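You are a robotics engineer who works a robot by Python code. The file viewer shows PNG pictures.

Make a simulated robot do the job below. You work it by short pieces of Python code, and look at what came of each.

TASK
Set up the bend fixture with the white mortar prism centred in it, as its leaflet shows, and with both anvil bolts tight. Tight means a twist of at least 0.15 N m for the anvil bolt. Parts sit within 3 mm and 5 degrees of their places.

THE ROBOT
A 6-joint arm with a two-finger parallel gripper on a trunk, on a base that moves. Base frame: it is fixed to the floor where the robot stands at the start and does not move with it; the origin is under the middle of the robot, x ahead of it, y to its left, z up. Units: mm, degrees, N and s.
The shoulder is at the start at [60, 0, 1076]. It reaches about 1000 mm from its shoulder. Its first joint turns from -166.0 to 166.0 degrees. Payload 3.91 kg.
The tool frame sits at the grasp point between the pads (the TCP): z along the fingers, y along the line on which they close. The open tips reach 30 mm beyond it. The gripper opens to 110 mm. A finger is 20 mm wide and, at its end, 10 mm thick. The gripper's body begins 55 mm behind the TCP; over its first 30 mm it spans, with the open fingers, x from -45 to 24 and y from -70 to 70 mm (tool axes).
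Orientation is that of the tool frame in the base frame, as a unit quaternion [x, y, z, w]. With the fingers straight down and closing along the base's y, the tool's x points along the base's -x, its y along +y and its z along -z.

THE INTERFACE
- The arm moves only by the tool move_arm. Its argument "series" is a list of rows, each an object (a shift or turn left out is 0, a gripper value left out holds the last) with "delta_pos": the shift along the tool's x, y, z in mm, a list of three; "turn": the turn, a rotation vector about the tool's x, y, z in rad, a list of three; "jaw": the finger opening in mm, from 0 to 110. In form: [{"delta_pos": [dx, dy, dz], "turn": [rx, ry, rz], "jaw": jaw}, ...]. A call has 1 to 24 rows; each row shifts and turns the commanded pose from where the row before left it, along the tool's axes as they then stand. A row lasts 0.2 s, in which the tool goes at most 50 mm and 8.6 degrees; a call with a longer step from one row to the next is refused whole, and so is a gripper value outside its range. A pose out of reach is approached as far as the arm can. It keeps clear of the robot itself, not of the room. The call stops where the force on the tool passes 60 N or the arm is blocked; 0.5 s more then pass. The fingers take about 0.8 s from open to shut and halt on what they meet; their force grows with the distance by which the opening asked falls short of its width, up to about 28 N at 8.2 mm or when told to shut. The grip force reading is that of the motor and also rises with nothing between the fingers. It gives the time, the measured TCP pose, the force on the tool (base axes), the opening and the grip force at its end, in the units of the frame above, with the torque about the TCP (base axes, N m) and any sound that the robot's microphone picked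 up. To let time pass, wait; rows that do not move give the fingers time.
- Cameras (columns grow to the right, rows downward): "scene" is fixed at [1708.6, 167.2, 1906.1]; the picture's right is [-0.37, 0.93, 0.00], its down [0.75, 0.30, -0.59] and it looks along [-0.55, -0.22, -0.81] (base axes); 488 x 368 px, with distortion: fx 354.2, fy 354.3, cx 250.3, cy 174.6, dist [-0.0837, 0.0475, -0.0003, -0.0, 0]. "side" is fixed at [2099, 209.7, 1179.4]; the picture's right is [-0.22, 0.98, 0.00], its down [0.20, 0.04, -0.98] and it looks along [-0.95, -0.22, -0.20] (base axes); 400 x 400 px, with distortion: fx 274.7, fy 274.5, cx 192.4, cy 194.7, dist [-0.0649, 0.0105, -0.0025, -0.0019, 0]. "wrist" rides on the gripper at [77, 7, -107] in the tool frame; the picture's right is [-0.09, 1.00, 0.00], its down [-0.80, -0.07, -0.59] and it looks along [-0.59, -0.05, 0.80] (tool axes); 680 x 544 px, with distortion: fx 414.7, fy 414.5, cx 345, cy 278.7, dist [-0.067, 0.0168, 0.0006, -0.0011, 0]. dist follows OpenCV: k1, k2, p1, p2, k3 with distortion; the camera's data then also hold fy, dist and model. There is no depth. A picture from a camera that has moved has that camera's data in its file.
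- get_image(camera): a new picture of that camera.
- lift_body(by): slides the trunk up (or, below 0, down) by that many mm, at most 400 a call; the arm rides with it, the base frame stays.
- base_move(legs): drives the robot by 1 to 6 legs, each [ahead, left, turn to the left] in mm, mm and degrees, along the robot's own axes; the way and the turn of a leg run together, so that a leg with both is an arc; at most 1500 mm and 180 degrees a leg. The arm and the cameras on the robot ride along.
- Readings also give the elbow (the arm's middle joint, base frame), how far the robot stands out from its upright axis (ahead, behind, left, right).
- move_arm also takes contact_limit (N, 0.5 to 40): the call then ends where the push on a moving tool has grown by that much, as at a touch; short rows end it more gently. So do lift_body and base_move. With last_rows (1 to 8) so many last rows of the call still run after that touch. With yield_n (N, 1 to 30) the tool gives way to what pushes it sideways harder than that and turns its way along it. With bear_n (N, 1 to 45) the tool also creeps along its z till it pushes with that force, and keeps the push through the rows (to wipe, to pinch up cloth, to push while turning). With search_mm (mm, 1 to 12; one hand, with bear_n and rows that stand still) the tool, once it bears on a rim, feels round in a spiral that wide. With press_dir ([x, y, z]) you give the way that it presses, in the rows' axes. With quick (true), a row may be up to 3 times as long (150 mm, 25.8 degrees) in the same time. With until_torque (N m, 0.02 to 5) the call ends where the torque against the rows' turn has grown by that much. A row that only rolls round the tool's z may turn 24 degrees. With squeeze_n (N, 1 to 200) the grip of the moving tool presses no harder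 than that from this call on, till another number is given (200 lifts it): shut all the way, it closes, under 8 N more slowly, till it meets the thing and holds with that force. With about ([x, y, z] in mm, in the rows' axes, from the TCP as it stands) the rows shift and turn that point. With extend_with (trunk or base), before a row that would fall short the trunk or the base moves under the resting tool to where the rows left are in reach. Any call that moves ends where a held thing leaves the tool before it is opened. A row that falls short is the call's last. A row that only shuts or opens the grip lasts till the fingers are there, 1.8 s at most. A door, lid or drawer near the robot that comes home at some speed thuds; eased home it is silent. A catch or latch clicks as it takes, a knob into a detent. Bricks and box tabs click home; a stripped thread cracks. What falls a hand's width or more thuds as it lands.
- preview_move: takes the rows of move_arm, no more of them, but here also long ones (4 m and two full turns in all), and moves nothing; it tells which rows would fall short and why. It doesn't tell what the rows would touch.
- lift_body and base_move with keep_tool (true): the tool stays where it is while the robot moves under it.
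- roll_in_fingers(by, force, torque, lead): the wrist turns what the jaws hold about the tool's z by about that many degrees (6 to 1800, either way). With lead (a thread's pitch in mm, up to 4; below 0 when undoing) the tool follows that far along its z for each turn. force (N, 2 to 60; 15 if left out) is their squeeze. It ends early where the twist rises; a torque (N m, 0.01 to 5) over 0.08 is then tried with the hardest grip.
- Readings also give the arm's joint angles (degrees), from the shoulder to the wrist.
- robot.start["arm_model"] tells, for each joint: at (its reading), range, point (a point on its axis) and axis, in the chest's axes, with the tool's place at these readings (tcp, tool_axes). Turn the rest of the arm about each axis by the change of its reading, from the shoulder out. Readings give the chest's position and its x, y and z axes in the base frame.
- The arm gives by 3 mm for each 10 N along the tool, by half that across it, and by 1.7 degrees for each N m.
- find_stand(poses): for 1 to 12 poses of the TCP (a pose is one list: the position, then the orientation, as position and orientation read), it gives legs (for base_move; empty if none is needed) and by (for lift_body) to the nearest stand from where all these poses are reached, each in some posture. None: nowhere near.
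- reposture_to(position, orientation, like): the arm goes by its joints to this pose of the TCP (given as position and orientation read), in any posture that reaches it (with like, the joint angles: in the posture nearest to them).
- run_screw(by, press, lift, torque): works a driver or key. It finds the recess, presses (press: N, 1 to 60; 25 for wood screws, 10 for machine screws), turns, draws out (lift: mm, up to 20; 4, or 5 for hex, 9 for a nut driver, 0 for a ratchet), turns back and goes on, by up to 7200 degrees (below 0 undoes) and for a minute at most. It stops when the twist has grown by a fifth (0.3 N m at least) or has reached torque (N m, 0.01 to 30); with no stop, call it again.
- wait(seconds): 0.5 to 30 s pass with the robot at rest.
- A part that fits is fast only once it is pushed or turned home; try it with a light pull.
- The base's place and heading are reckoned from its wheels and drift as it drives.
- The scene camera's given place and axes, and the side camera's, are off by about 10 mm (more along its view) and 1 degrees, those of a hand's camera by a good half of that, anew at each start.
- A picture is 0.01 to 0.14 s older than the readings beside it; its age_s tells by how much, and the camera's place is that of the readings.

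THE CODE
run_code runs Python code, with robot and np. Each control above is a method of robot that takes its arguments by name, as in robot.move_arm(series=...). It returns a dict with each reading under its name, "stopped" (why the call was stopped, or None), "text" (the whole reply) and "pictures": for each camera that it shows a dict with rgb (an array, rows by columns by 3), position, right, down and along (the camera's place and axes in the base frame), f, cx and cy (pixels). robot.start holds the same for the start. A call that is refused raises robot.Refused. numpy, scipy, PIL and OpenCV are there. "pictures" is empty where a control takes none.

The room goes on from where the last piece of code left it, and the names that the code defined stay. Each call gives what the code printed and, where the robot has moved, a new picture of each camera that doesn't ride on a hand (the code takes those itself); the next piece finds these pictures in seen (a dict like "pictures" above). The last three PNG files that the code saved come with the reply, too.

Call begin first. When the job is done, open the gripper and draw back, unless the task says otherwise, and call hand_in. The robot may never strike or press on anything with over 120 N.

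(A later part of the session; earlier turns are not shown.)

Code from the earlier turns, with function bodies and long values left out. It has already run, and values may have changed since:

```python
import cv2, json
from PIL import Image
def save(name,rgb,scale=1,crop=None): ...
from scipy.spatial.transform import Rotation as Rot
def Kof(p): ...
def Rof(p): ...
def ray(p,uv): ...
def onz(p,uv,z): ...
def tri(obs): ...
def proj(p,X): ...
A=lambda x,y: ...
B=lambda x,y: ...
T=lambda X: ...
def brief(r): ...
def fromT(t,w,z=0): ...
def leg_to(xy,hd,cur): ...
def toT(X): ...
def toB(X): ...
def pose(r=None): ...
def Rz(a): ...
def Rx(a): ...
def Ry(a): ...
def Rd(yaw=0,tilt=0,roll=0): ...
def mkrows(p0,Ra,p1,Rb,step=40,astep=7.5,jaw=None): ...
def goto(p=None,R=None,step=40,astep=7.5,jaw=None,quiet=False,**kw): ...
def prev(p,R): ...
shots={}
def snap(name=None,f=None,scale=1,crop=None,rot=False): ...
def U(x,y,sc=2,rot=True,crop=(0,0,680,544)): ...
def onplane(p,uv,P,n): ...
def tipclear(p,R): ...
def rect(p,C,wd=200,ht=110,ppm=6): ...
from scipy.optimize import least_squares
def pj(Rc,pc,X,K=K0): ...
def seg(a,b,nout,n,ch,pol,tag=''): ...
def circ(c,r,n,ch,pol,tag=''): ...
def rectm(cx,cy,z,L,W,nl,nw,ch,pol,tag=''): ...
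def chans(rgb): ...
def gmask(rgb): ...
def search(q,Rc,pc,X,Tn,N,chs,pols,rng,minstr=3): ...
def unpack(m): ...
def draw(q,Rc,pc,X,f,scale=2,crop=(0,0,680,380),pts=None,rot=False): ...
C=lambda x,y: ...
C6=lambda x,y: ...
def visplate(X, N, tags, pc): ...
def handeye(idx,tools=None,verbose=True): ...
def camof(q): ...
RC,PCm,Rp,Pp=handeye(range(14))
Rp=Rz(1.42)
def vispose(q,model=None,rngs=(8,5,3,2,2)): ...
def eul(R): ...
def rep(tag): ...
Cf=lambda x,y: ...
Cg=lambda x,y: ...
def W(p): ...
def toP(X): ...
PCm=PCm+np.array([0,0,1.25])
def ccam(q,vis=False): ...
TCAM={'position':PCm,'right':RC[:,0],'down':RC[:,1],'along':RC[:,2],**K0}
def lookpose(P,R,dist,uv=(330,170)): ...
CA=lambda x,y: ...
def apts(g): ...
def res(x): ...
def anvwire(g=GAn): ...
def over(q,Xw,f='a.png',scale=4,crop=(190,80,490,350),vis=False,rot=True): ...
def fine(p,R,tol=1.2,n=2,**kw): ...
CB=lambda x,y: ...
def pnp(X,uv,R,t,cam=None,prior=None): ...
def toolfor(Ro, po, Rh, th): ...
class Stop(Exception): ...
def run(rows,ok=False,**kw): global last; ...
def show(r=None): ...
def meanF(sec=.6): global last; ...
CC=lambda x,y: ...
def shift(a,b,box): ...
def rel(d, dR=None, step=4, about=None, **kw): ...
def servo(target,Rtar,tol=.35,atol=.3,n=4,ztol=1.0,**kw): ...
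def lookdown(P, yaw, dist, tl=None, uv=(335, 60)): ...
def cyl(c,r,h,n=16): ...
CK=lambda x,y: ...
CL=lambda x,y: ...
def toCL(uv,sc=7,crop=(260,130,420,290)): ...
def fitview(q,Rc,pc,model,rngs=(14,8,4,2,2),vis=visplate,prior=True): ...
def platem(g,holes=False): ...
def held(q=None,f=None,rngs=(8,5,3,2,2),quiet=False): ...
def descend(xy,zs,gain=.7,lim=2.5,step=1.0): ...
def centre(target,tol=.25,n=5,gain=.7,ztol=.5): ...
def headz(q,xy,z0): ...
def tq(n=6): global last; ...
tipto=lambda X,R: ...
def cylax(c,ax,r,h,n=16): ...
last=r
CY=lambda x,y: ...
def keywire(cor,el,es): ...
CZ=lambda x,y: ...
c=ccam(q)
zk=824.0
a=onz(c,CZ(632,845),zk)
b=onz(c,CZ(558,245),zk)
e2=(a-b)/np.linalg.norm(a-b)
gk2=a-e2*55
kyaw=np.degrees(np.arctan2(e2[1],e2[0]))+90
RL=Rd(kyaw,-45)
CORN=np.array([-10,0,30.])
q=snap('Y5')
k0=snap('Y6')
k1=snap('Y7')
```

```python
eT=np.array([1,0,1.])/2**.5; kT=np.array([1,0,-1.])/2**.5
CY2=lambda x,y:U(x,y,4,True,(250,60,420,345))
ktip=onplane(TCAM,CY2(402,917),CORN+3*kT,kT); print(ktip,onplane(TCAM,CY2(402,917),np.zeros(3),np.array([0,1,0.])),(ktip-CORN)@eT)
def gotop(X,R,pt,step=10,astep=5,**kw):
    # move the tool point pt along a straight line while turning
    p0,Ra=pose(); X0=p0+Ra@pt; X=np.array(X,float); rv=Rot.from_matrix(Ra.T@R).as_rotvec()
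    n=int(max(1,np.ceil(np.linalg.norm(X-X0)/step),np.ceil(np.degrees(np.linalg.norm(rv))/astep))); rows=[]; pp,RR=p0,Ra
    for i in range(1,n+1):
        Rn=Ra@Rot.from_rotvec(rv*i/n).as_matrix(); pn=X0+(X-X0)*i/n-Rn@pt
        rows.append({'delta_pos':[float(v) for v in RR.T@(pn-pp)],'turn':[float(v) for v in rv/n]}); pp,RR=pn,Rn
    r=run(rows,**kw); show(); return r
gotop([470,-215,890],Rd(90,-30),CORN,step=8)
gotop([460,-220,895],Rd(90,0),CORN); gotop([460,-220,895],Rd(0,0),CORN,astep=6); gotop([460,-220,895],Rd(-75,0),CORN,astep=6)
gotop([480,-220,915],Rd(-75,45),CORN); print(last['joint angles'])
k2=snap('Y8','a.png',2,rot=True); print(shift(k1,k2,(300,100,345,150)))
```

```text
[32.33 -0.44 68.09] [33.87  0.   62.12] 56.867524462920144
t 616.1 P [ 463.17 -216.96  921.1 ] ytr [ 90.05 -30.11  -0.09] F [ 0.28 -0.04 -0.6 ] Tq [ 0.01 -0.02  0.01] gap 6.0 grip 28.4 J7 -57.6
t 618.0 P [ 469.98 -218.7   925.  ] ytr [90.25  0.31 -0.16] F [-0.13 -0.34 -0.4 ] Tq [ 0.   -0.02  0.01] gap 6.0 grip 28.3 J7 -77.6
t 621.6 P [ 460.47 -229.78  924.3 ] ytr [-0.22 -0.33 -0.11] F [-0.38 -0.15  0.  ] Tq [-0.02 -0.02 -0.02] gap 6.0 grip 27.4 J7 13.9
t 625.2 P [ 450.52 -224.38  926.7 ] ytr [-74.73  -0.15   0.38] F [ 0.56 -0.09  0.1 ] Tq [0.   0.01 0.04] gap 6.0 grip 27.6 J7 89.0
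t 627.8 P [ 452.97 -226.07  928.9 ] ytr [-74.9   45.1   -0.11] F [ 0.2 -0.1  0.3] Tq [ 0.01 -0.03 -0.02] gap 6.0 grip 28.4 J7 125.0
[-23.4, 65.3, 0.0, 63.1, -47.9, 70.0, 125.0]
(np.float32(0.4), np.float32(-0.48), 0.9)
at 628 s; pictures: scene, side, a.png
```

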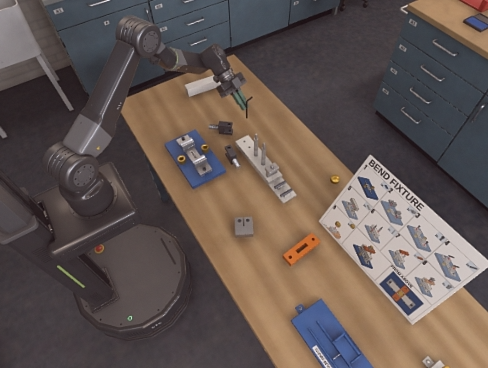

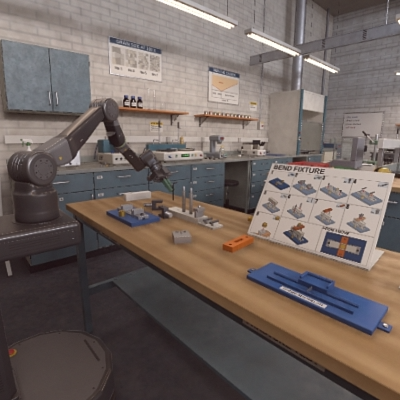

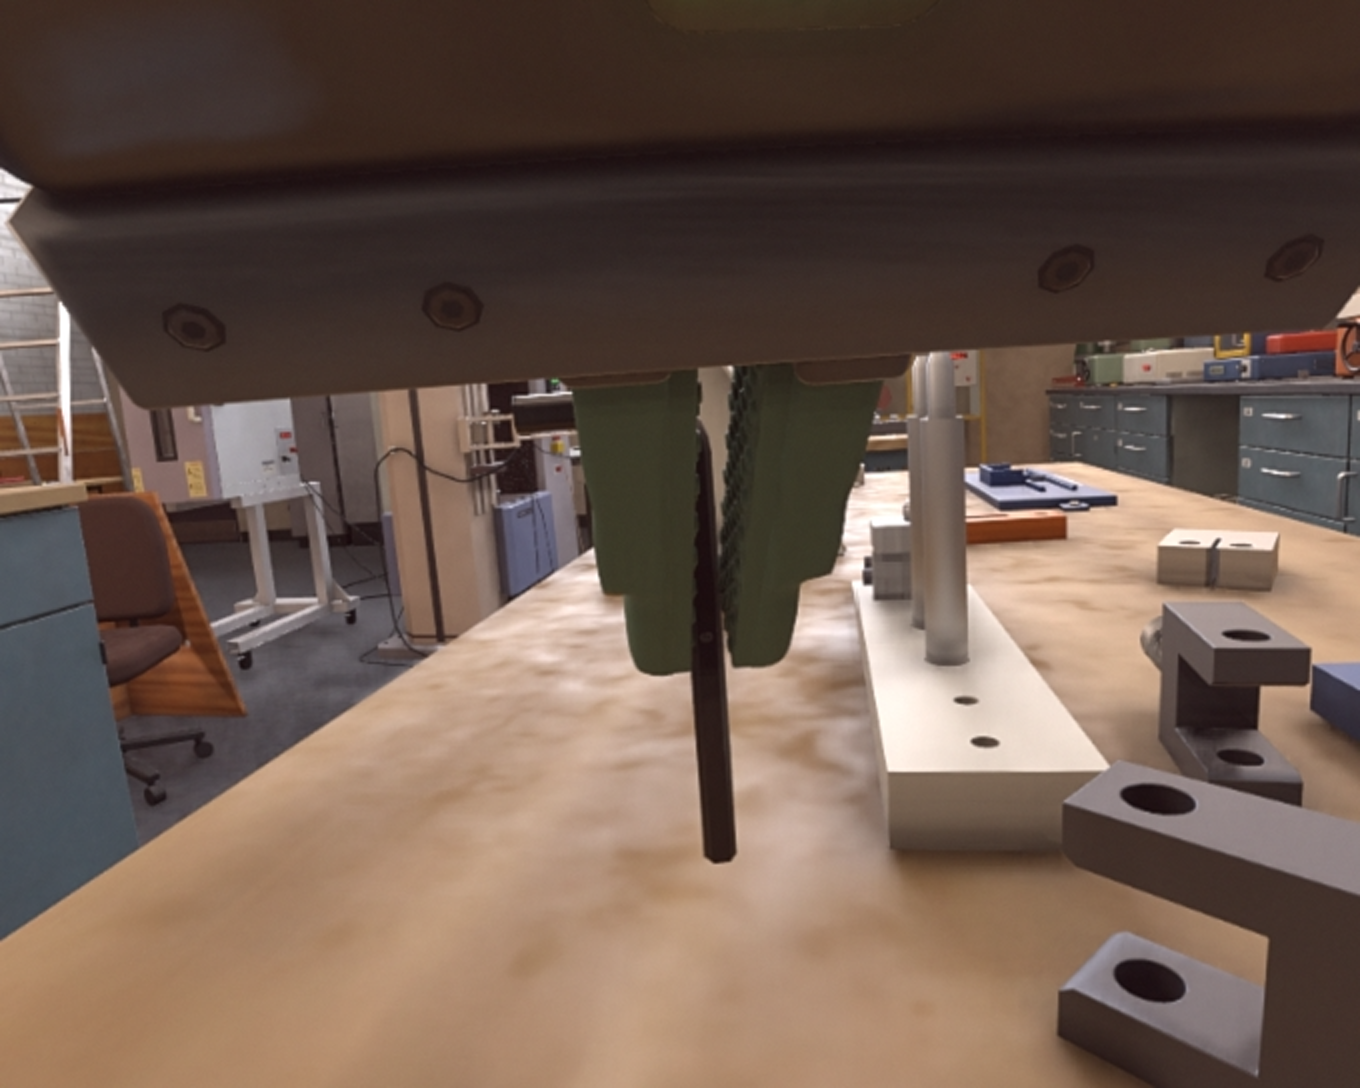

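```python
ktip=np.array([32.3,-.4,68.1]); HOLE=np.array([567.8,-285.9,844.4]); RU=Rd(-75,45)
gotop([500,-240,875],RU,ktip,step=8); gotop(HOLE+[0,0,25],RU,ktip,step=10); gotop(HOLE+[0,0,7],RU,ktip,step=3,contact_limit=2)
q=snap('Y9'); c=ccam(q); tp=c['position']-q['tool'][1]@PCm
over(q,np.r_[cyl(HOLE,4.5,[0]),cyl(tp+q['tool'][1]@ktip,3.3,[0],6)],scale=8,crop=(255,60,385,180));
```

```text
t 629.2 P [ 475.05 -245.15  946.1 ] ytr [-74.93  45.01  -0.2 ] F [-0.01  0.36 -0.1 ] Tq [-0.01  0.02  0.01] gap 6.0 grip 28.3 J7 126.1
t 631.3 P [ 544.04 -291.88  940.1 ] ytr [-75.02  44.98   0.01] F [ 0.03  0.64 -0.4 ] Tq [-0.03  0.04  0.02] gap 6.0 grip 28.5 J7 131.9
t 632.9 P [ 542.76 -291.82  922.2 ] ytr [-74.93  45.01  -0.2 ] F [-0.98  1.02  0.3 ] Tq [-0.02 -0.03  0.01] gap 6.0 grip 27.6 J7 133.8
at 633 s; pictures: scene, side, a.png
```

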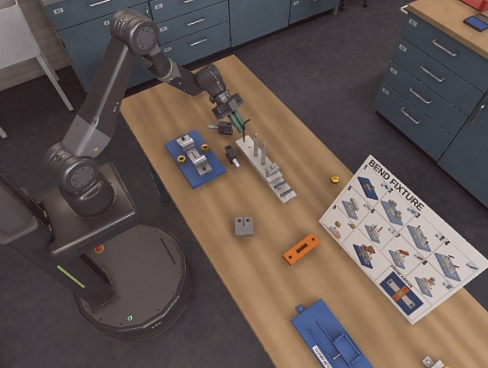

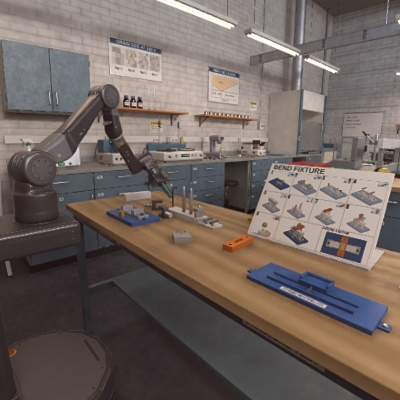

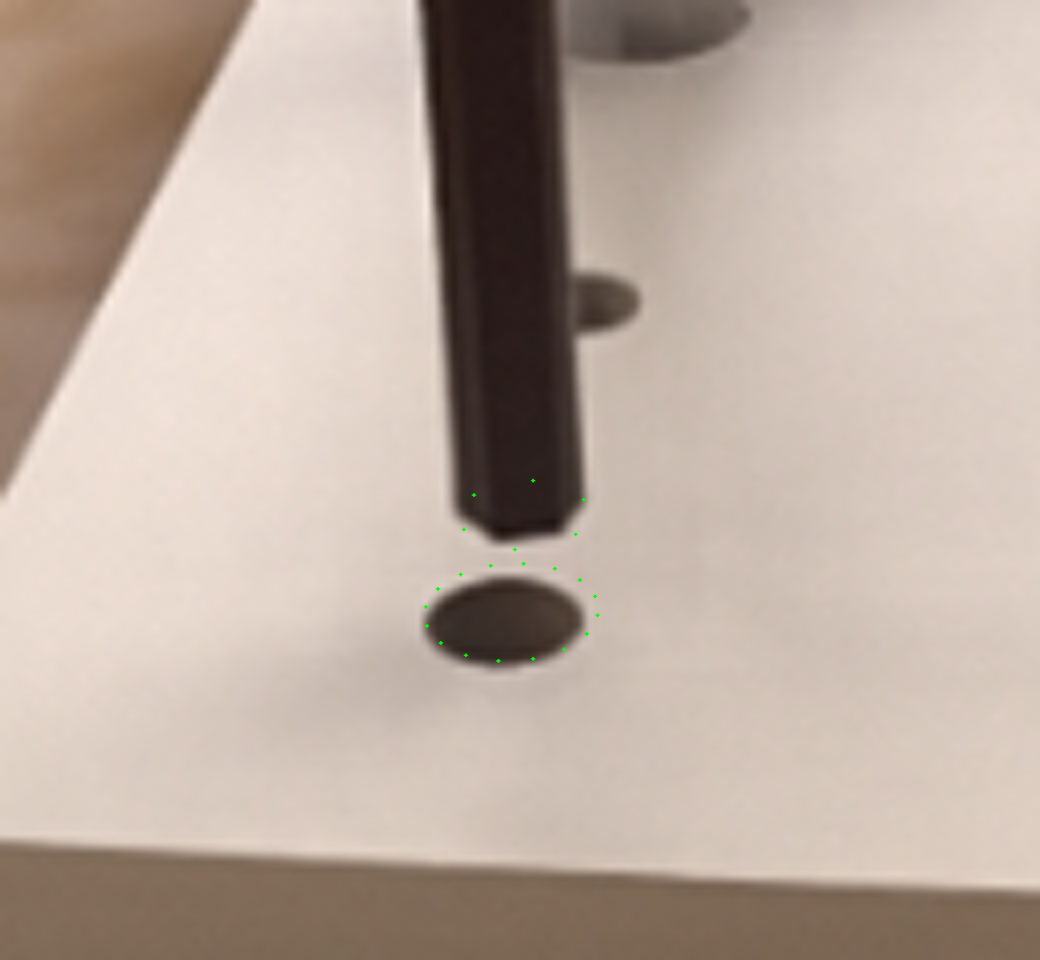

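```python
CH=lambda x,y:U(x,y,8,True,(255,60,385,180))
ktip=onplane(TCAM,CH(521,508),CORN+3*kT,kT); print(ktip)
H=onz(c,CH(505,622),844.4); T_=tp+q['tool'][1]@ktip; print(H,T_)
d=H-T_; goto(pose()[0]+d+[0,0,2.5],None,step=1.5,contact_limit=1.5)
q=snap('Y9'); c=ccam(q); tp=c['position']-q['tool'][1]@PCm
over(q,np.r_[cyl(HOLE,4.2,[0]),cyl(tp+q['tool'][1]@ktip,3.3,[0],6)],scale=8,crop=(255,60,385,180));
```

```text
[32.06 -0.28 67.82]
[ 566.74 -285.75  844.4 ] [ 566.5  -287.02  851.08]
t 633.8 P [ 542.79 -292.54  917.4 ] ytr [-74.93  45.01  -0.2 ] F [-1.27 -0.3  -1.  ] Tq [-0.02  0.03  0.02] gap 6.0 grip 28.2 J7 134.1
at 634 s; pictures: scene, side, a.png
```

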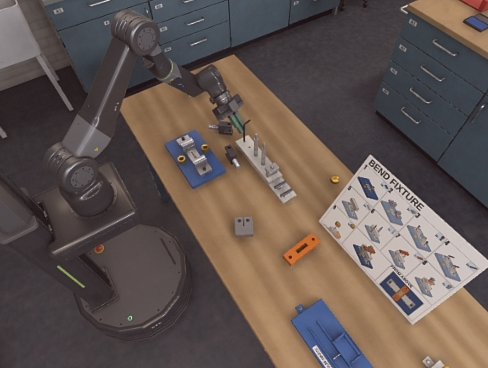

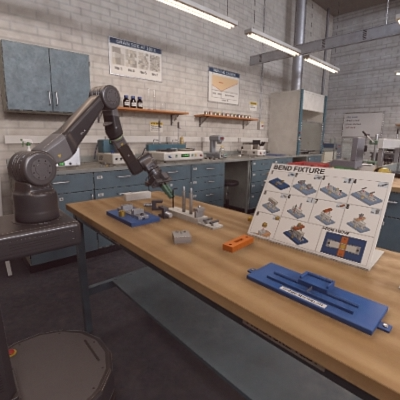

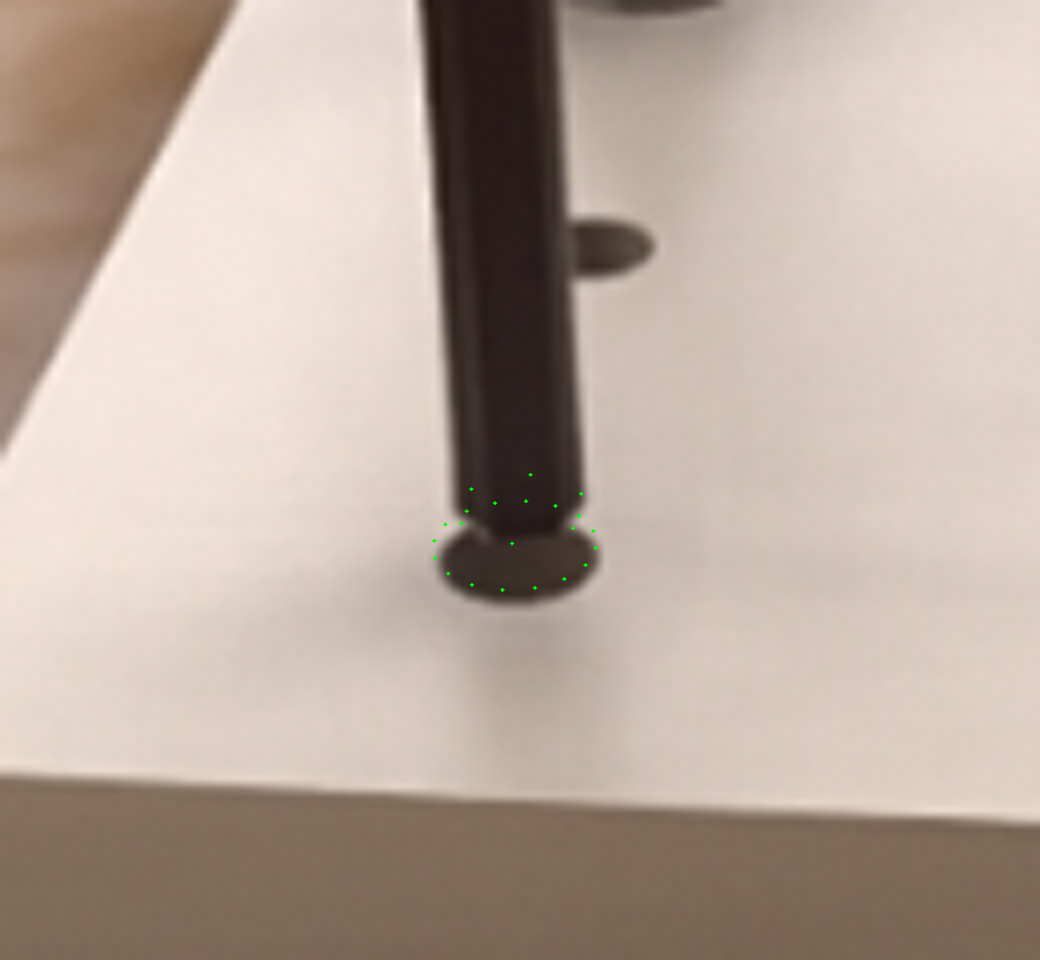

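```python
r=rel([-.3,0,-7],step=.7,contact_limit=1.5,ok=True); show(); print(meanF())
q=snap('Y9'); c=ccam(q); tp=c['position']-q['tool'][1]@PCm; print(tp+q['tool'][1]@ktip)
over(q,np.r_[cyl(HOLE,4.2,[0]),cyl(tp+q['tool'][1]@ktip,3.3,[0],6)],scale=8,crop=(255,60,385,180));
```

```text
t 636.0 P [ 542.22 -291.59  915.4 ] ytr [-75.02  44.98   0.01] F [ 0.32 -0.27 -0.3 ] Tq [ 0.01 -0.01 -0.01] gap 6.0 grip 28.0 J7 134.4
   >> ["stopped in row 8: the force on the tool changed by as much as was asked; the commanded pose now lies on the row's line, as far along as the tool got"]
[-0.11  0.09 -0.21]
[ 566.59 -286.16  844.88]
at 637 s; pictures: scene, side, a.png
```

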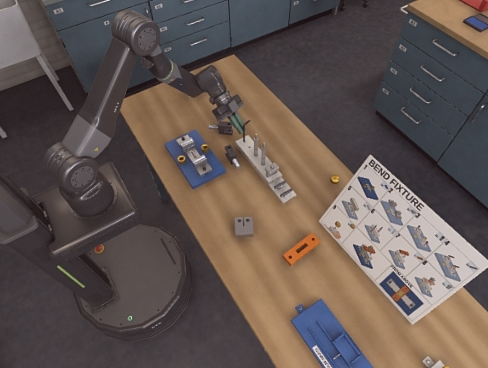

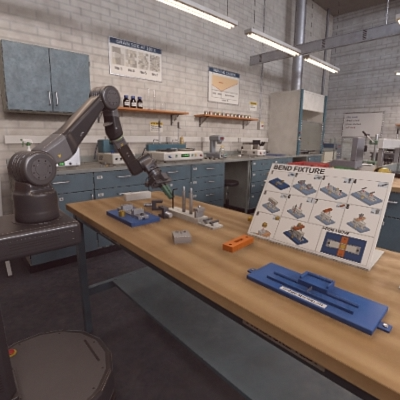

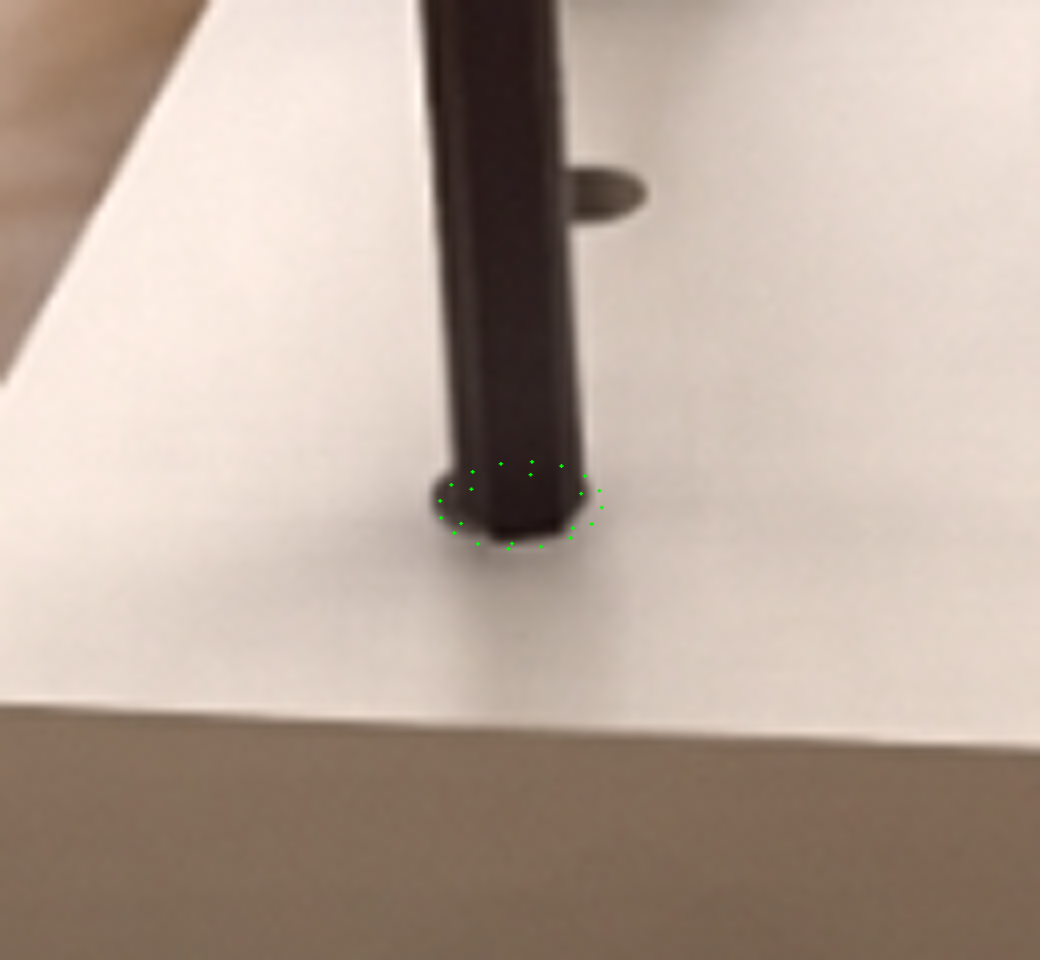

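```python
d=onz(c,CH(511,496),844.4)-onz(c,CH(521,508),844.4); print(d)
goto(pose()[0]+d+[0,0,.8],None,step=.7)
r=rel([0,0,-7],step=.7,contact_limit=1.5,ok=True); show(); print(meanF())
q=snap('Y9'); c=ccam(q); tp=c['position']-q['tool'][1]@PCm; print(tp+q['tool'][1]@ktip)
over(q,np.r_[cyl(HOLE,4.2,[0]),cyl(tp+q['tool'][1]@ktip,3.3,[0],6)],scale=8,crop=(255,60,385,180));
```

```text
[1.11 0.68 0.  ]
t 637.4 P [ 542.04 -290.48  915.7 ] ytr [-75.02  44.98   0.01] F [ 0.45 -0.79 -0.2 ] Tq [-0.04 -0.    0.01] gap 6.0 grip 28.2 J7 134.3
t 639.8 P [ 543.02 -290.64  907.9 ] ytr [-74.77  45.08  -0.16] F [-0.63 -0.33 -0.7 ] Tq [0.01 0.05 0.03] gap 6.0 grip 28.1 J7 135.0
[-0.24 -0.09 -0.34]
[ 566.99 -284.75  836.88]
at 640 s; pictures: scene, side, a.png
```

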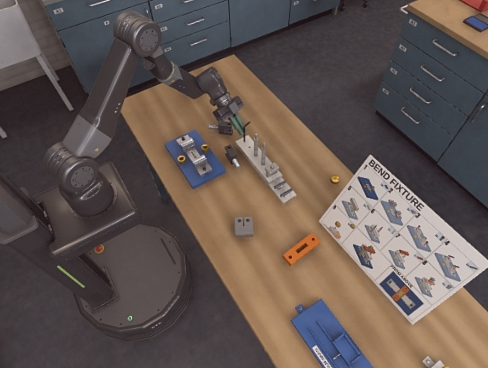

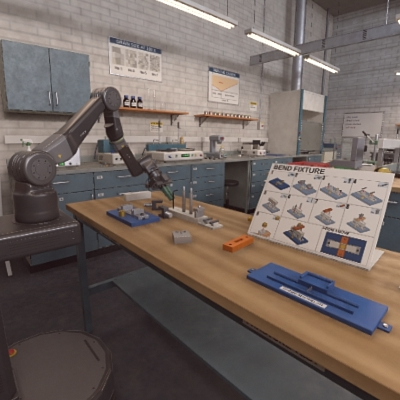

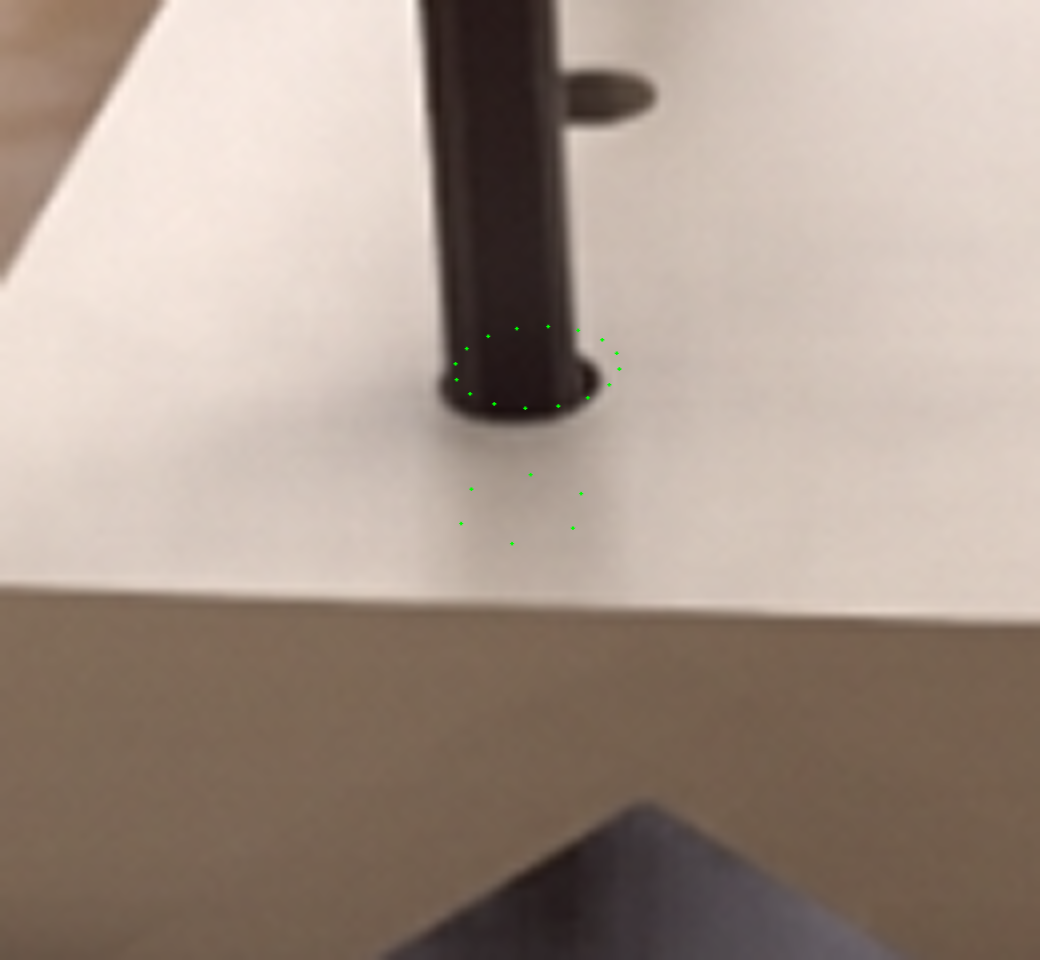

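```python
r=rel([0,-.3,-18],step=1.2,contact_limit=2,ok=True); show(); print(meanF())
q=snap('Y10'); c=ccam(q); tp=c['position']-q['tool'][1]@PCm; print(tp+q['tool'][1]@ktip); KEYPARK=(tp.copy(),q['tool'][1].copy())
if (tp+q['tool'][1]@ktip)[2]<830:
    run([{'jaw':14}]); run([{'jaw':30}]); qb=snap('Y11','b.png',2,rot=True)
    run([{'delta_pos':[0,0,-8]}]*5); show()
q=snap('Y12','a.png',2,rot=True)
```

```text
t 643.9 P [ 543.18 -291.88  894.4 ] ytr [-74.93  45.01  -0.2 ] F [-0.1 -0.2  0. ] Tq [ 0.01 -0.03  0.  ] gap 6.0 grip 28.5 J7 136.4
   >> ["stopped in row 15: the force on the tool changed by as much as was asked; the commanded pose now lies on the row's line, as far along as the tool got"]
[ 0.01 -0.22 -0.11]
[ 566.91 -285.74  823.18]
t 647.6 P [ 516.6  -298.65  921.5 ] ytr [-75.04  45.27  -0.02] F [-0.06  0.08  0.2 ] Tq [0.01 0.01 0.02] gap 29.9 grip 0.1 J7 135.0
at 648 s; pictures: scene, side, b.png, a.png
```

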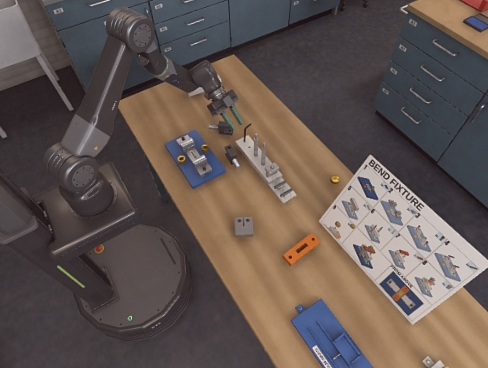

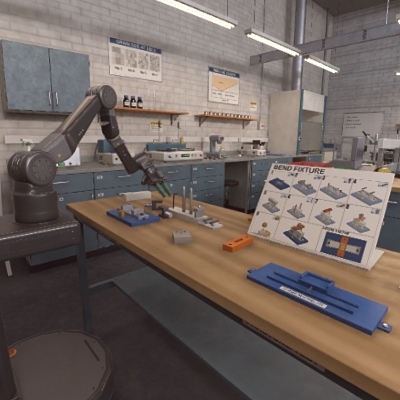

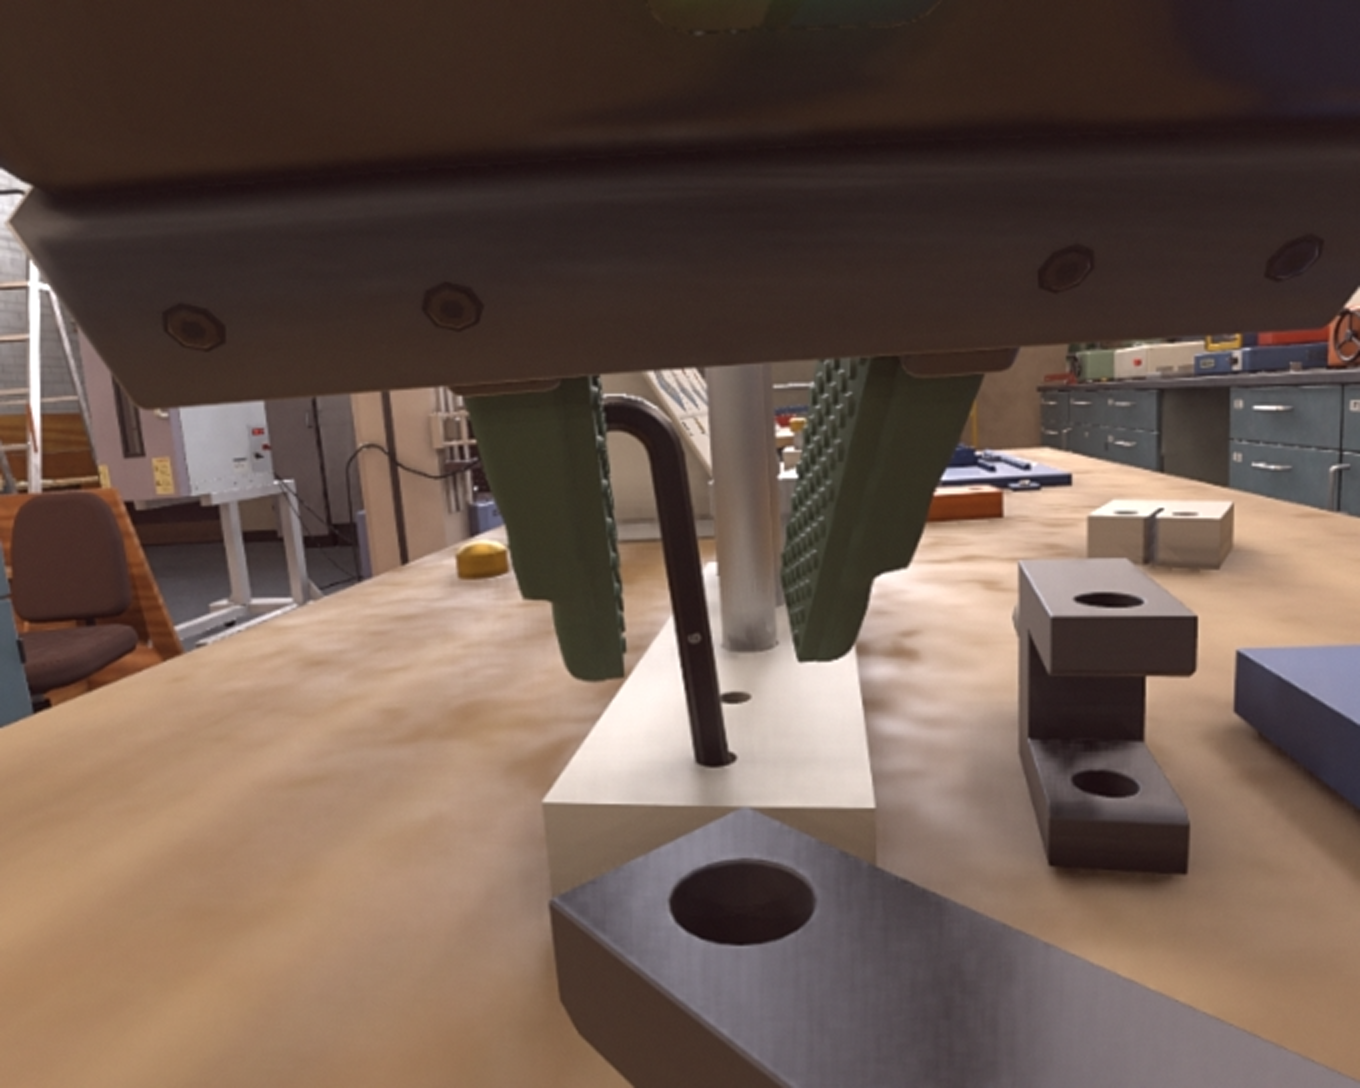

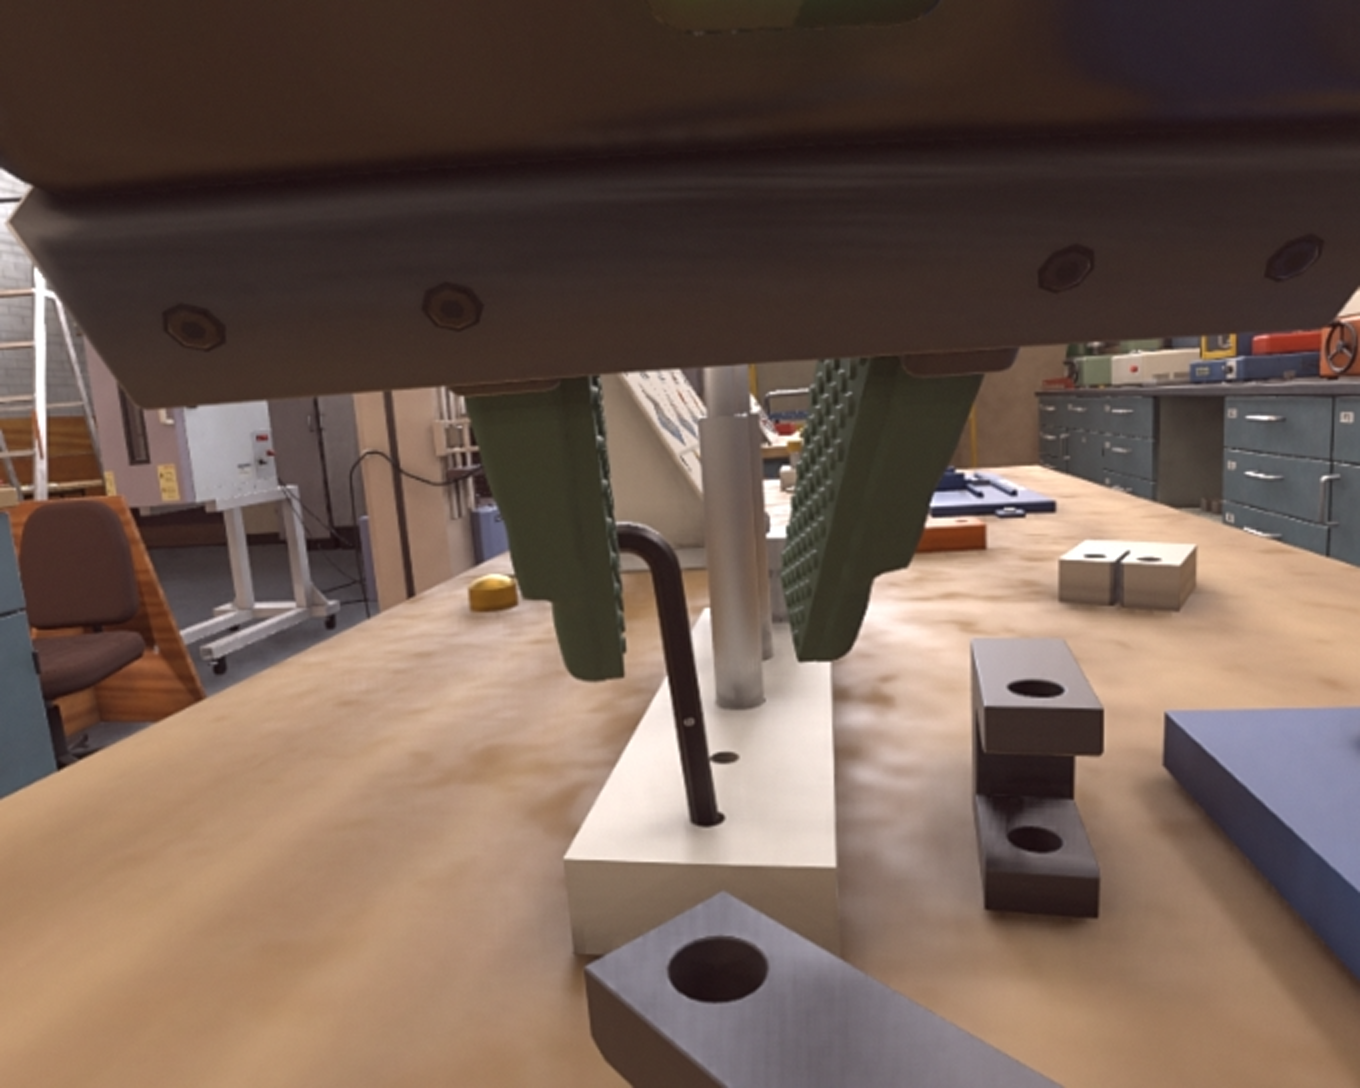

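```python
run([{'delta_pos':[0,0,-8]}]*2); run([{'jaw':90}]); q=snap('Z0','a.png',4,(240,50,460,320),rot=True)
goto([540,-330,1000],Rd(-40,20),step=15)
R=Rd(15,12); p=lookpose([567,-283,890],R,190,(335,170)); print(p); goto(p,R,step=15); snap('Z1','b.png',4,(240,50,460,320),rot=True);
```

```text
t 651.3 P [ 539.36 -330.44  999.9 ] ytr [-40.16  19.99   0.43] F [-0.19  0.6   0.6 ] Tq [0.   0.03 0.  ] gap 90.0 grip 0.0 J7 71.6
[ 572.28 -289.07  959.92]
t 653.2 P [ 573.19 -287.82  958.8 ] ytr [15.05 11.93 -0.14] F [-0.11 -0.7   0.5 ] Tq [ 0.02  0.01 -0.05] gap 90.0 grip 0.0 J7 -13.9
at 653 s; pictures: scene, side, a.png, b.png
```

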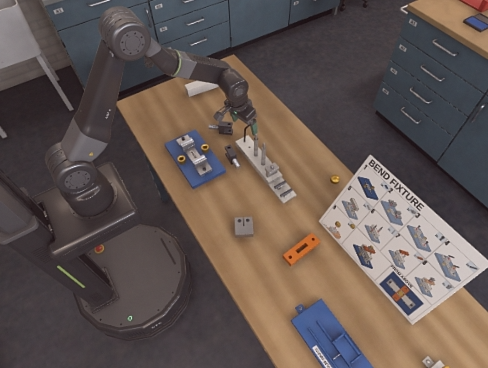

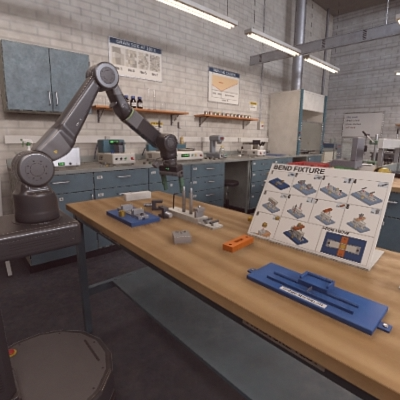

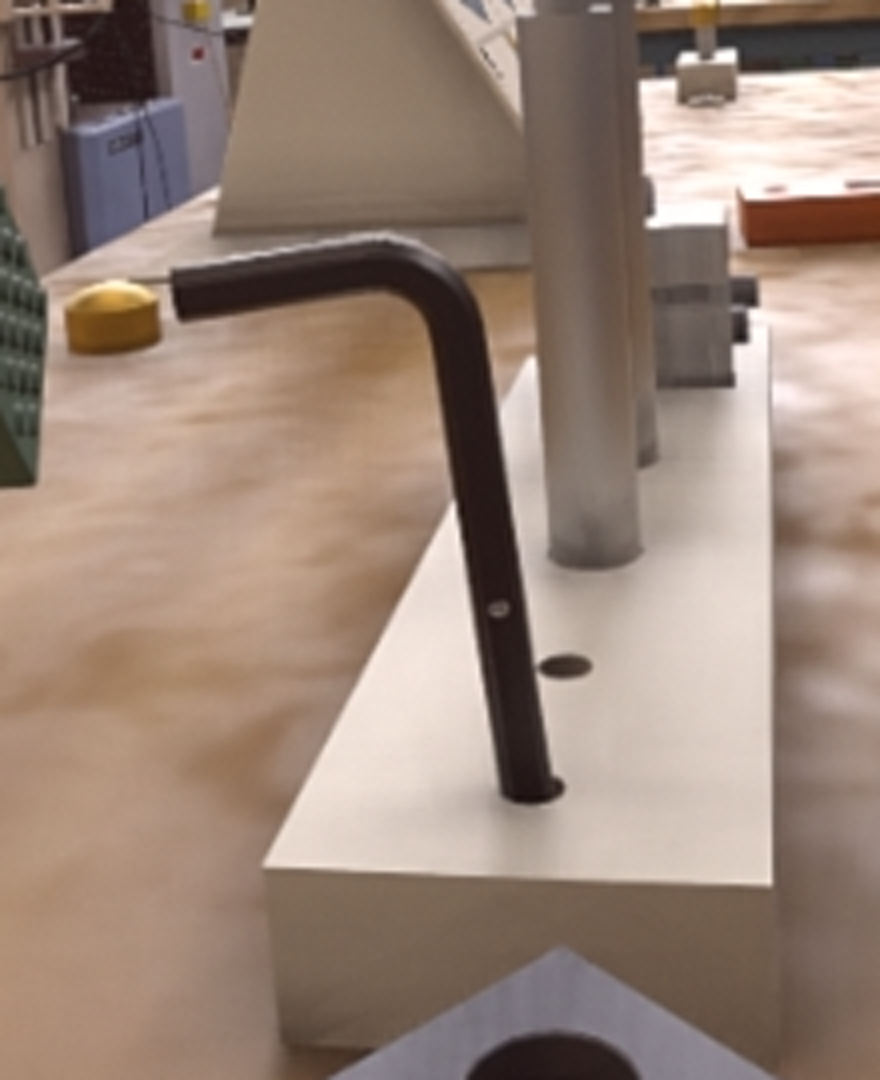

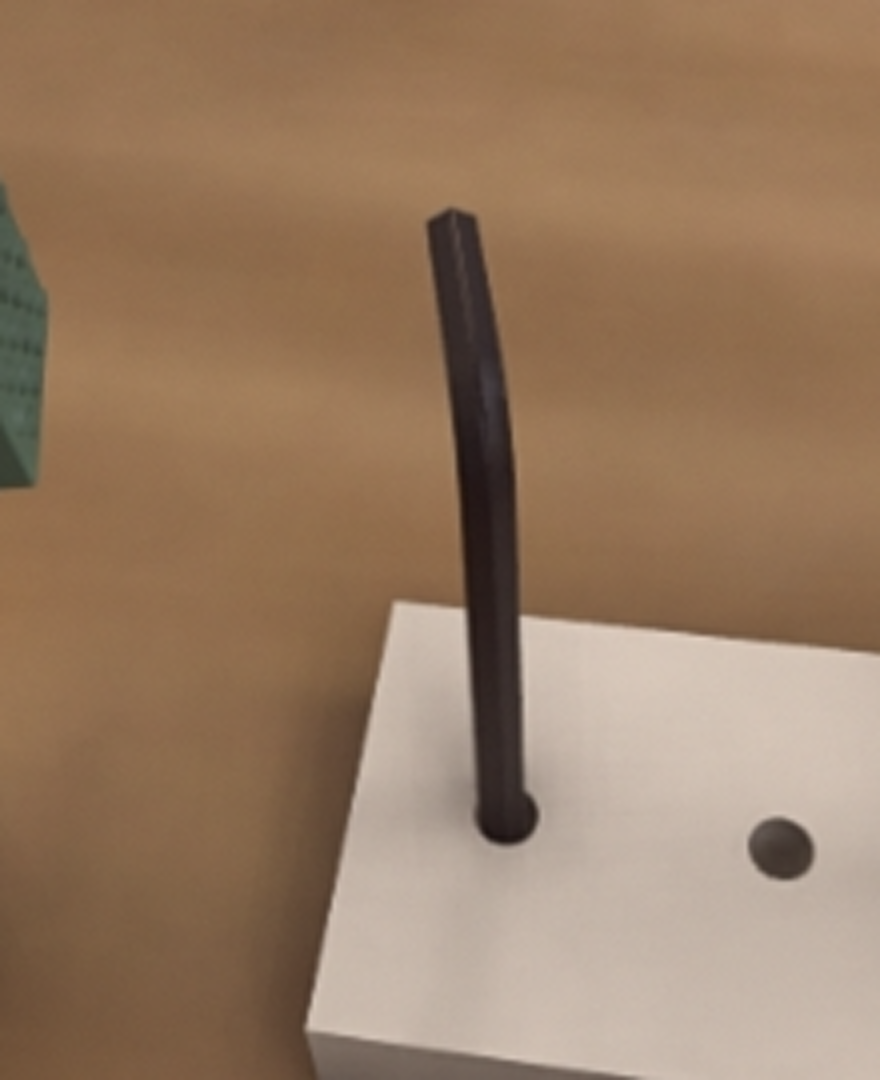

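```python
CZ2=lambda x,y:U(x,y,4,True,(240,50,460,320))
z0,z1=ccam(shots['Z0']),ccam(shots['Z1'])
def linedist(c,dx,A_,B_,uv):
    a,b=pj(Rof(c),c['position']+dx,np.array([A_,B_])); t=(b-a)/np.linalg.norm(b-a); return t[0]*(uv[1]-a[1])-t[1]*(uv[0]-a[0])
obsK=[(z0,[(525,785),(458,330)],[(370,262)],(177,296),(532,788),(565,665)),(z1,[(500,805),(488,480)],[(474,360)],(452,228),(507,816),(781,849))]
def keyfr(x):
    R=Rz(x[3])@Ry(x[4])@Rx(x[5]); return x[:3],-R[:,2],R[:,0]
def res(x):
    Cc,e,s_=keyfr(x); out=[]
    for j,(c,lo,sh,end,h1,h2) in enumerate(obsK):
        dx=x[6+3*j:9+3*j]
        out+=[linedist(c,dx,Cc+e*10,Cc+e*70,CZ2(*p))/.3 for p in lo]+[linedist(c,dx,Cc,Cc+s_*30,CZ2(*p))/.3 for p in sh]
        out+=list((pj(Rof(c),c['position']+dx,np.array([Cc+s_*31.5,x[12:15],x[12:15]+Rp@[35,0,0]]))-np.array([CZ2(*end),CZ2(*h1),CZ2(*h2)])).ravel()/.4)+list(dx/.6)
    return out
sol=least_squares(res,np.r_[566,-280,913,105,5,0,np.zeros(6),HOLE]); print(sol.x,np.std(sol.fun))
Cc,ek,sk=keyfr(sol.x); print(Cc+ek*91,ek,sk)
```

```text
[ 566.08 -280.33  915.07  106.67    4.41   -0.02    0.45   -0.09    0.3    -0.45    0.09   -0.3   568.53 -286.23  844.34] 0.8662118714868446
[ 568.11 -287.02  824.34] [ 0.02 -0.07 -1.  ] [-0.29  0.96 -0.08]
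at 653 s; pictures: none, as the robot has not moved
```

```python
RG=np.array([-sk,np.cross(ek,-sk),ek]).T; print(eul(RG))
pg=Cc+ek*5
goto(pg-ek*60,RG,jaw=28,step=10); goto(pg-ek*20,RG,step=6,contact_limit=2)
q=snap('Z2'); over(q,keywire(Cc,ek,sk),scale=5,crop=(250,90,430,345));
```

```text
[16.67 -4.41 -0.02]
t 654.4 P [ 564.83 -277.45  970.5 ] ytr [16.53 -4.52 -0.07] F [ 0.18  0.26 -0.5 ] Tq [-0.02  0.04 -0.04] gap 28.3 grip 0.0 J7 -10.8
t 656.5 P [ 565.63 -278.73  930.1 ] ytr [16.52 -4.39 -0.17] F [-0.06  0.94 -0.7 ] Tq [-0.01  0.01 -0.04] gap 28.3 grip 0.0 J7 -10.8
at 657 s; pictures: scene, side, a.png
```

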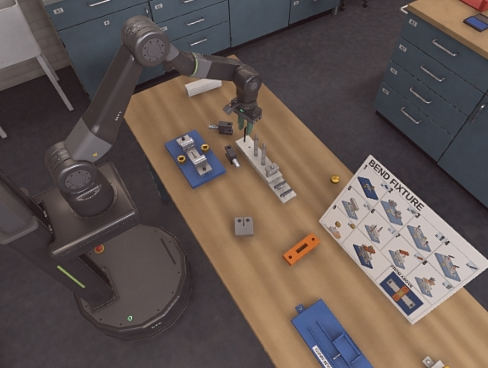

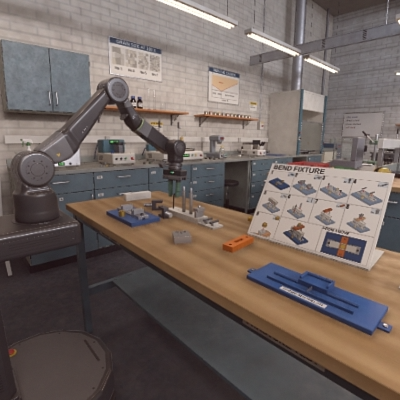

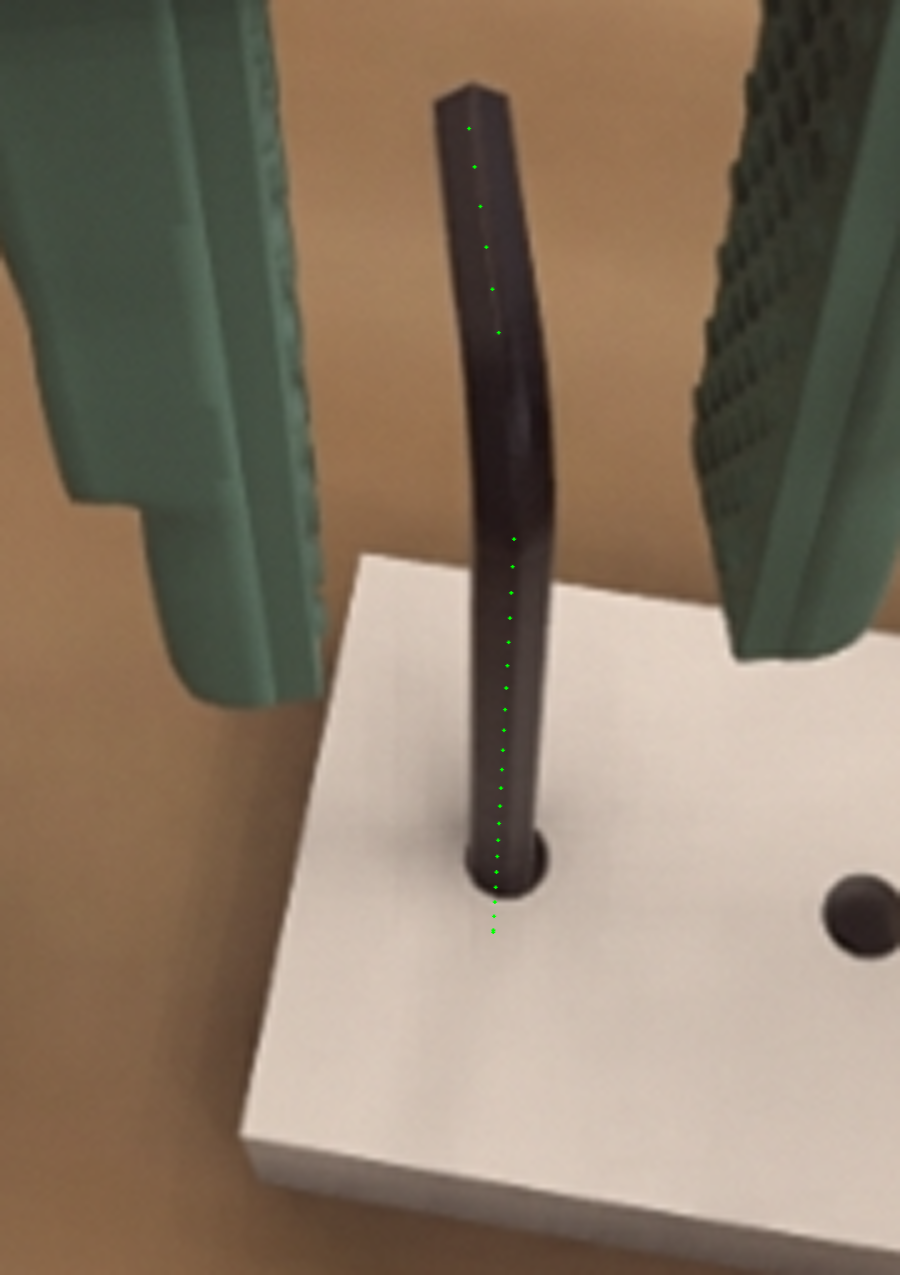

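```python
c=ccam(q); tp=c['position']-q['tool'][1]@PCm
goto(pose()[0]+pg-tp,None,step=3,contact_limit=2)
run([{'jaw':0}]); run([{},{}]); show(); q=snap('Z3'); c=ccam(q); tp=c['position']-q['tool'][1]@PCm; KEYGRIP=(tp.copy(),q['tool'][1].copy()); print(q['tool'][1].T@(Cc+ek*92-tp))
run([{'delta_pos':[0,0,-3]}]*11,contact_limit=6); print(meanF()); show()
q=snap('Z4'); draw(q,RC,PCm,np.r_[keywire(np.array([0,0,-5.]),np.array([0,0,1.]),np.array([-1,0,0.])),cyl([0,0,87],3.46,[0],6)],'a.png',6,(270,120,400,345),rot=True);
```

```text
t 658.3 P [ 564.75 -278.87  910.1 ] ytr [16.52 -4.39 -0.17] F [ 0.13 -0.52  0.7 ] Tq [ 0.01  0.01 -0.02] gap 28.3 grip 0.0 J7 -10.7
t 659.6 P [ 566.8  -279.49  909.6 ] ytr [16.4  -4.6  -0.32] F [ 2.36 -0.02 -0.1 ] Tq [ 0.02 -0.12  0.01] gap 5.7 grip 28.5 J7 -10.5
   >> ['mean force: [1.05, 1.52, 0.67]']
[ 0.21  0.77 86.21]
[ 0.23 -0.09 -0.27]
t 663.1 P [ 563.08 -276.74  943.2 ] ytr [16.41 -4.52 -0.08] F [ 0.66  0.11 -0.7 ] Tq [-0.02 -0.03  0.04] gap 5.7 grip 27.7 J7 -10.7
   >> ['mean force: [0.21, 0.13, -0.27]']
at 663 s; pictures: scene, side, a.png
```

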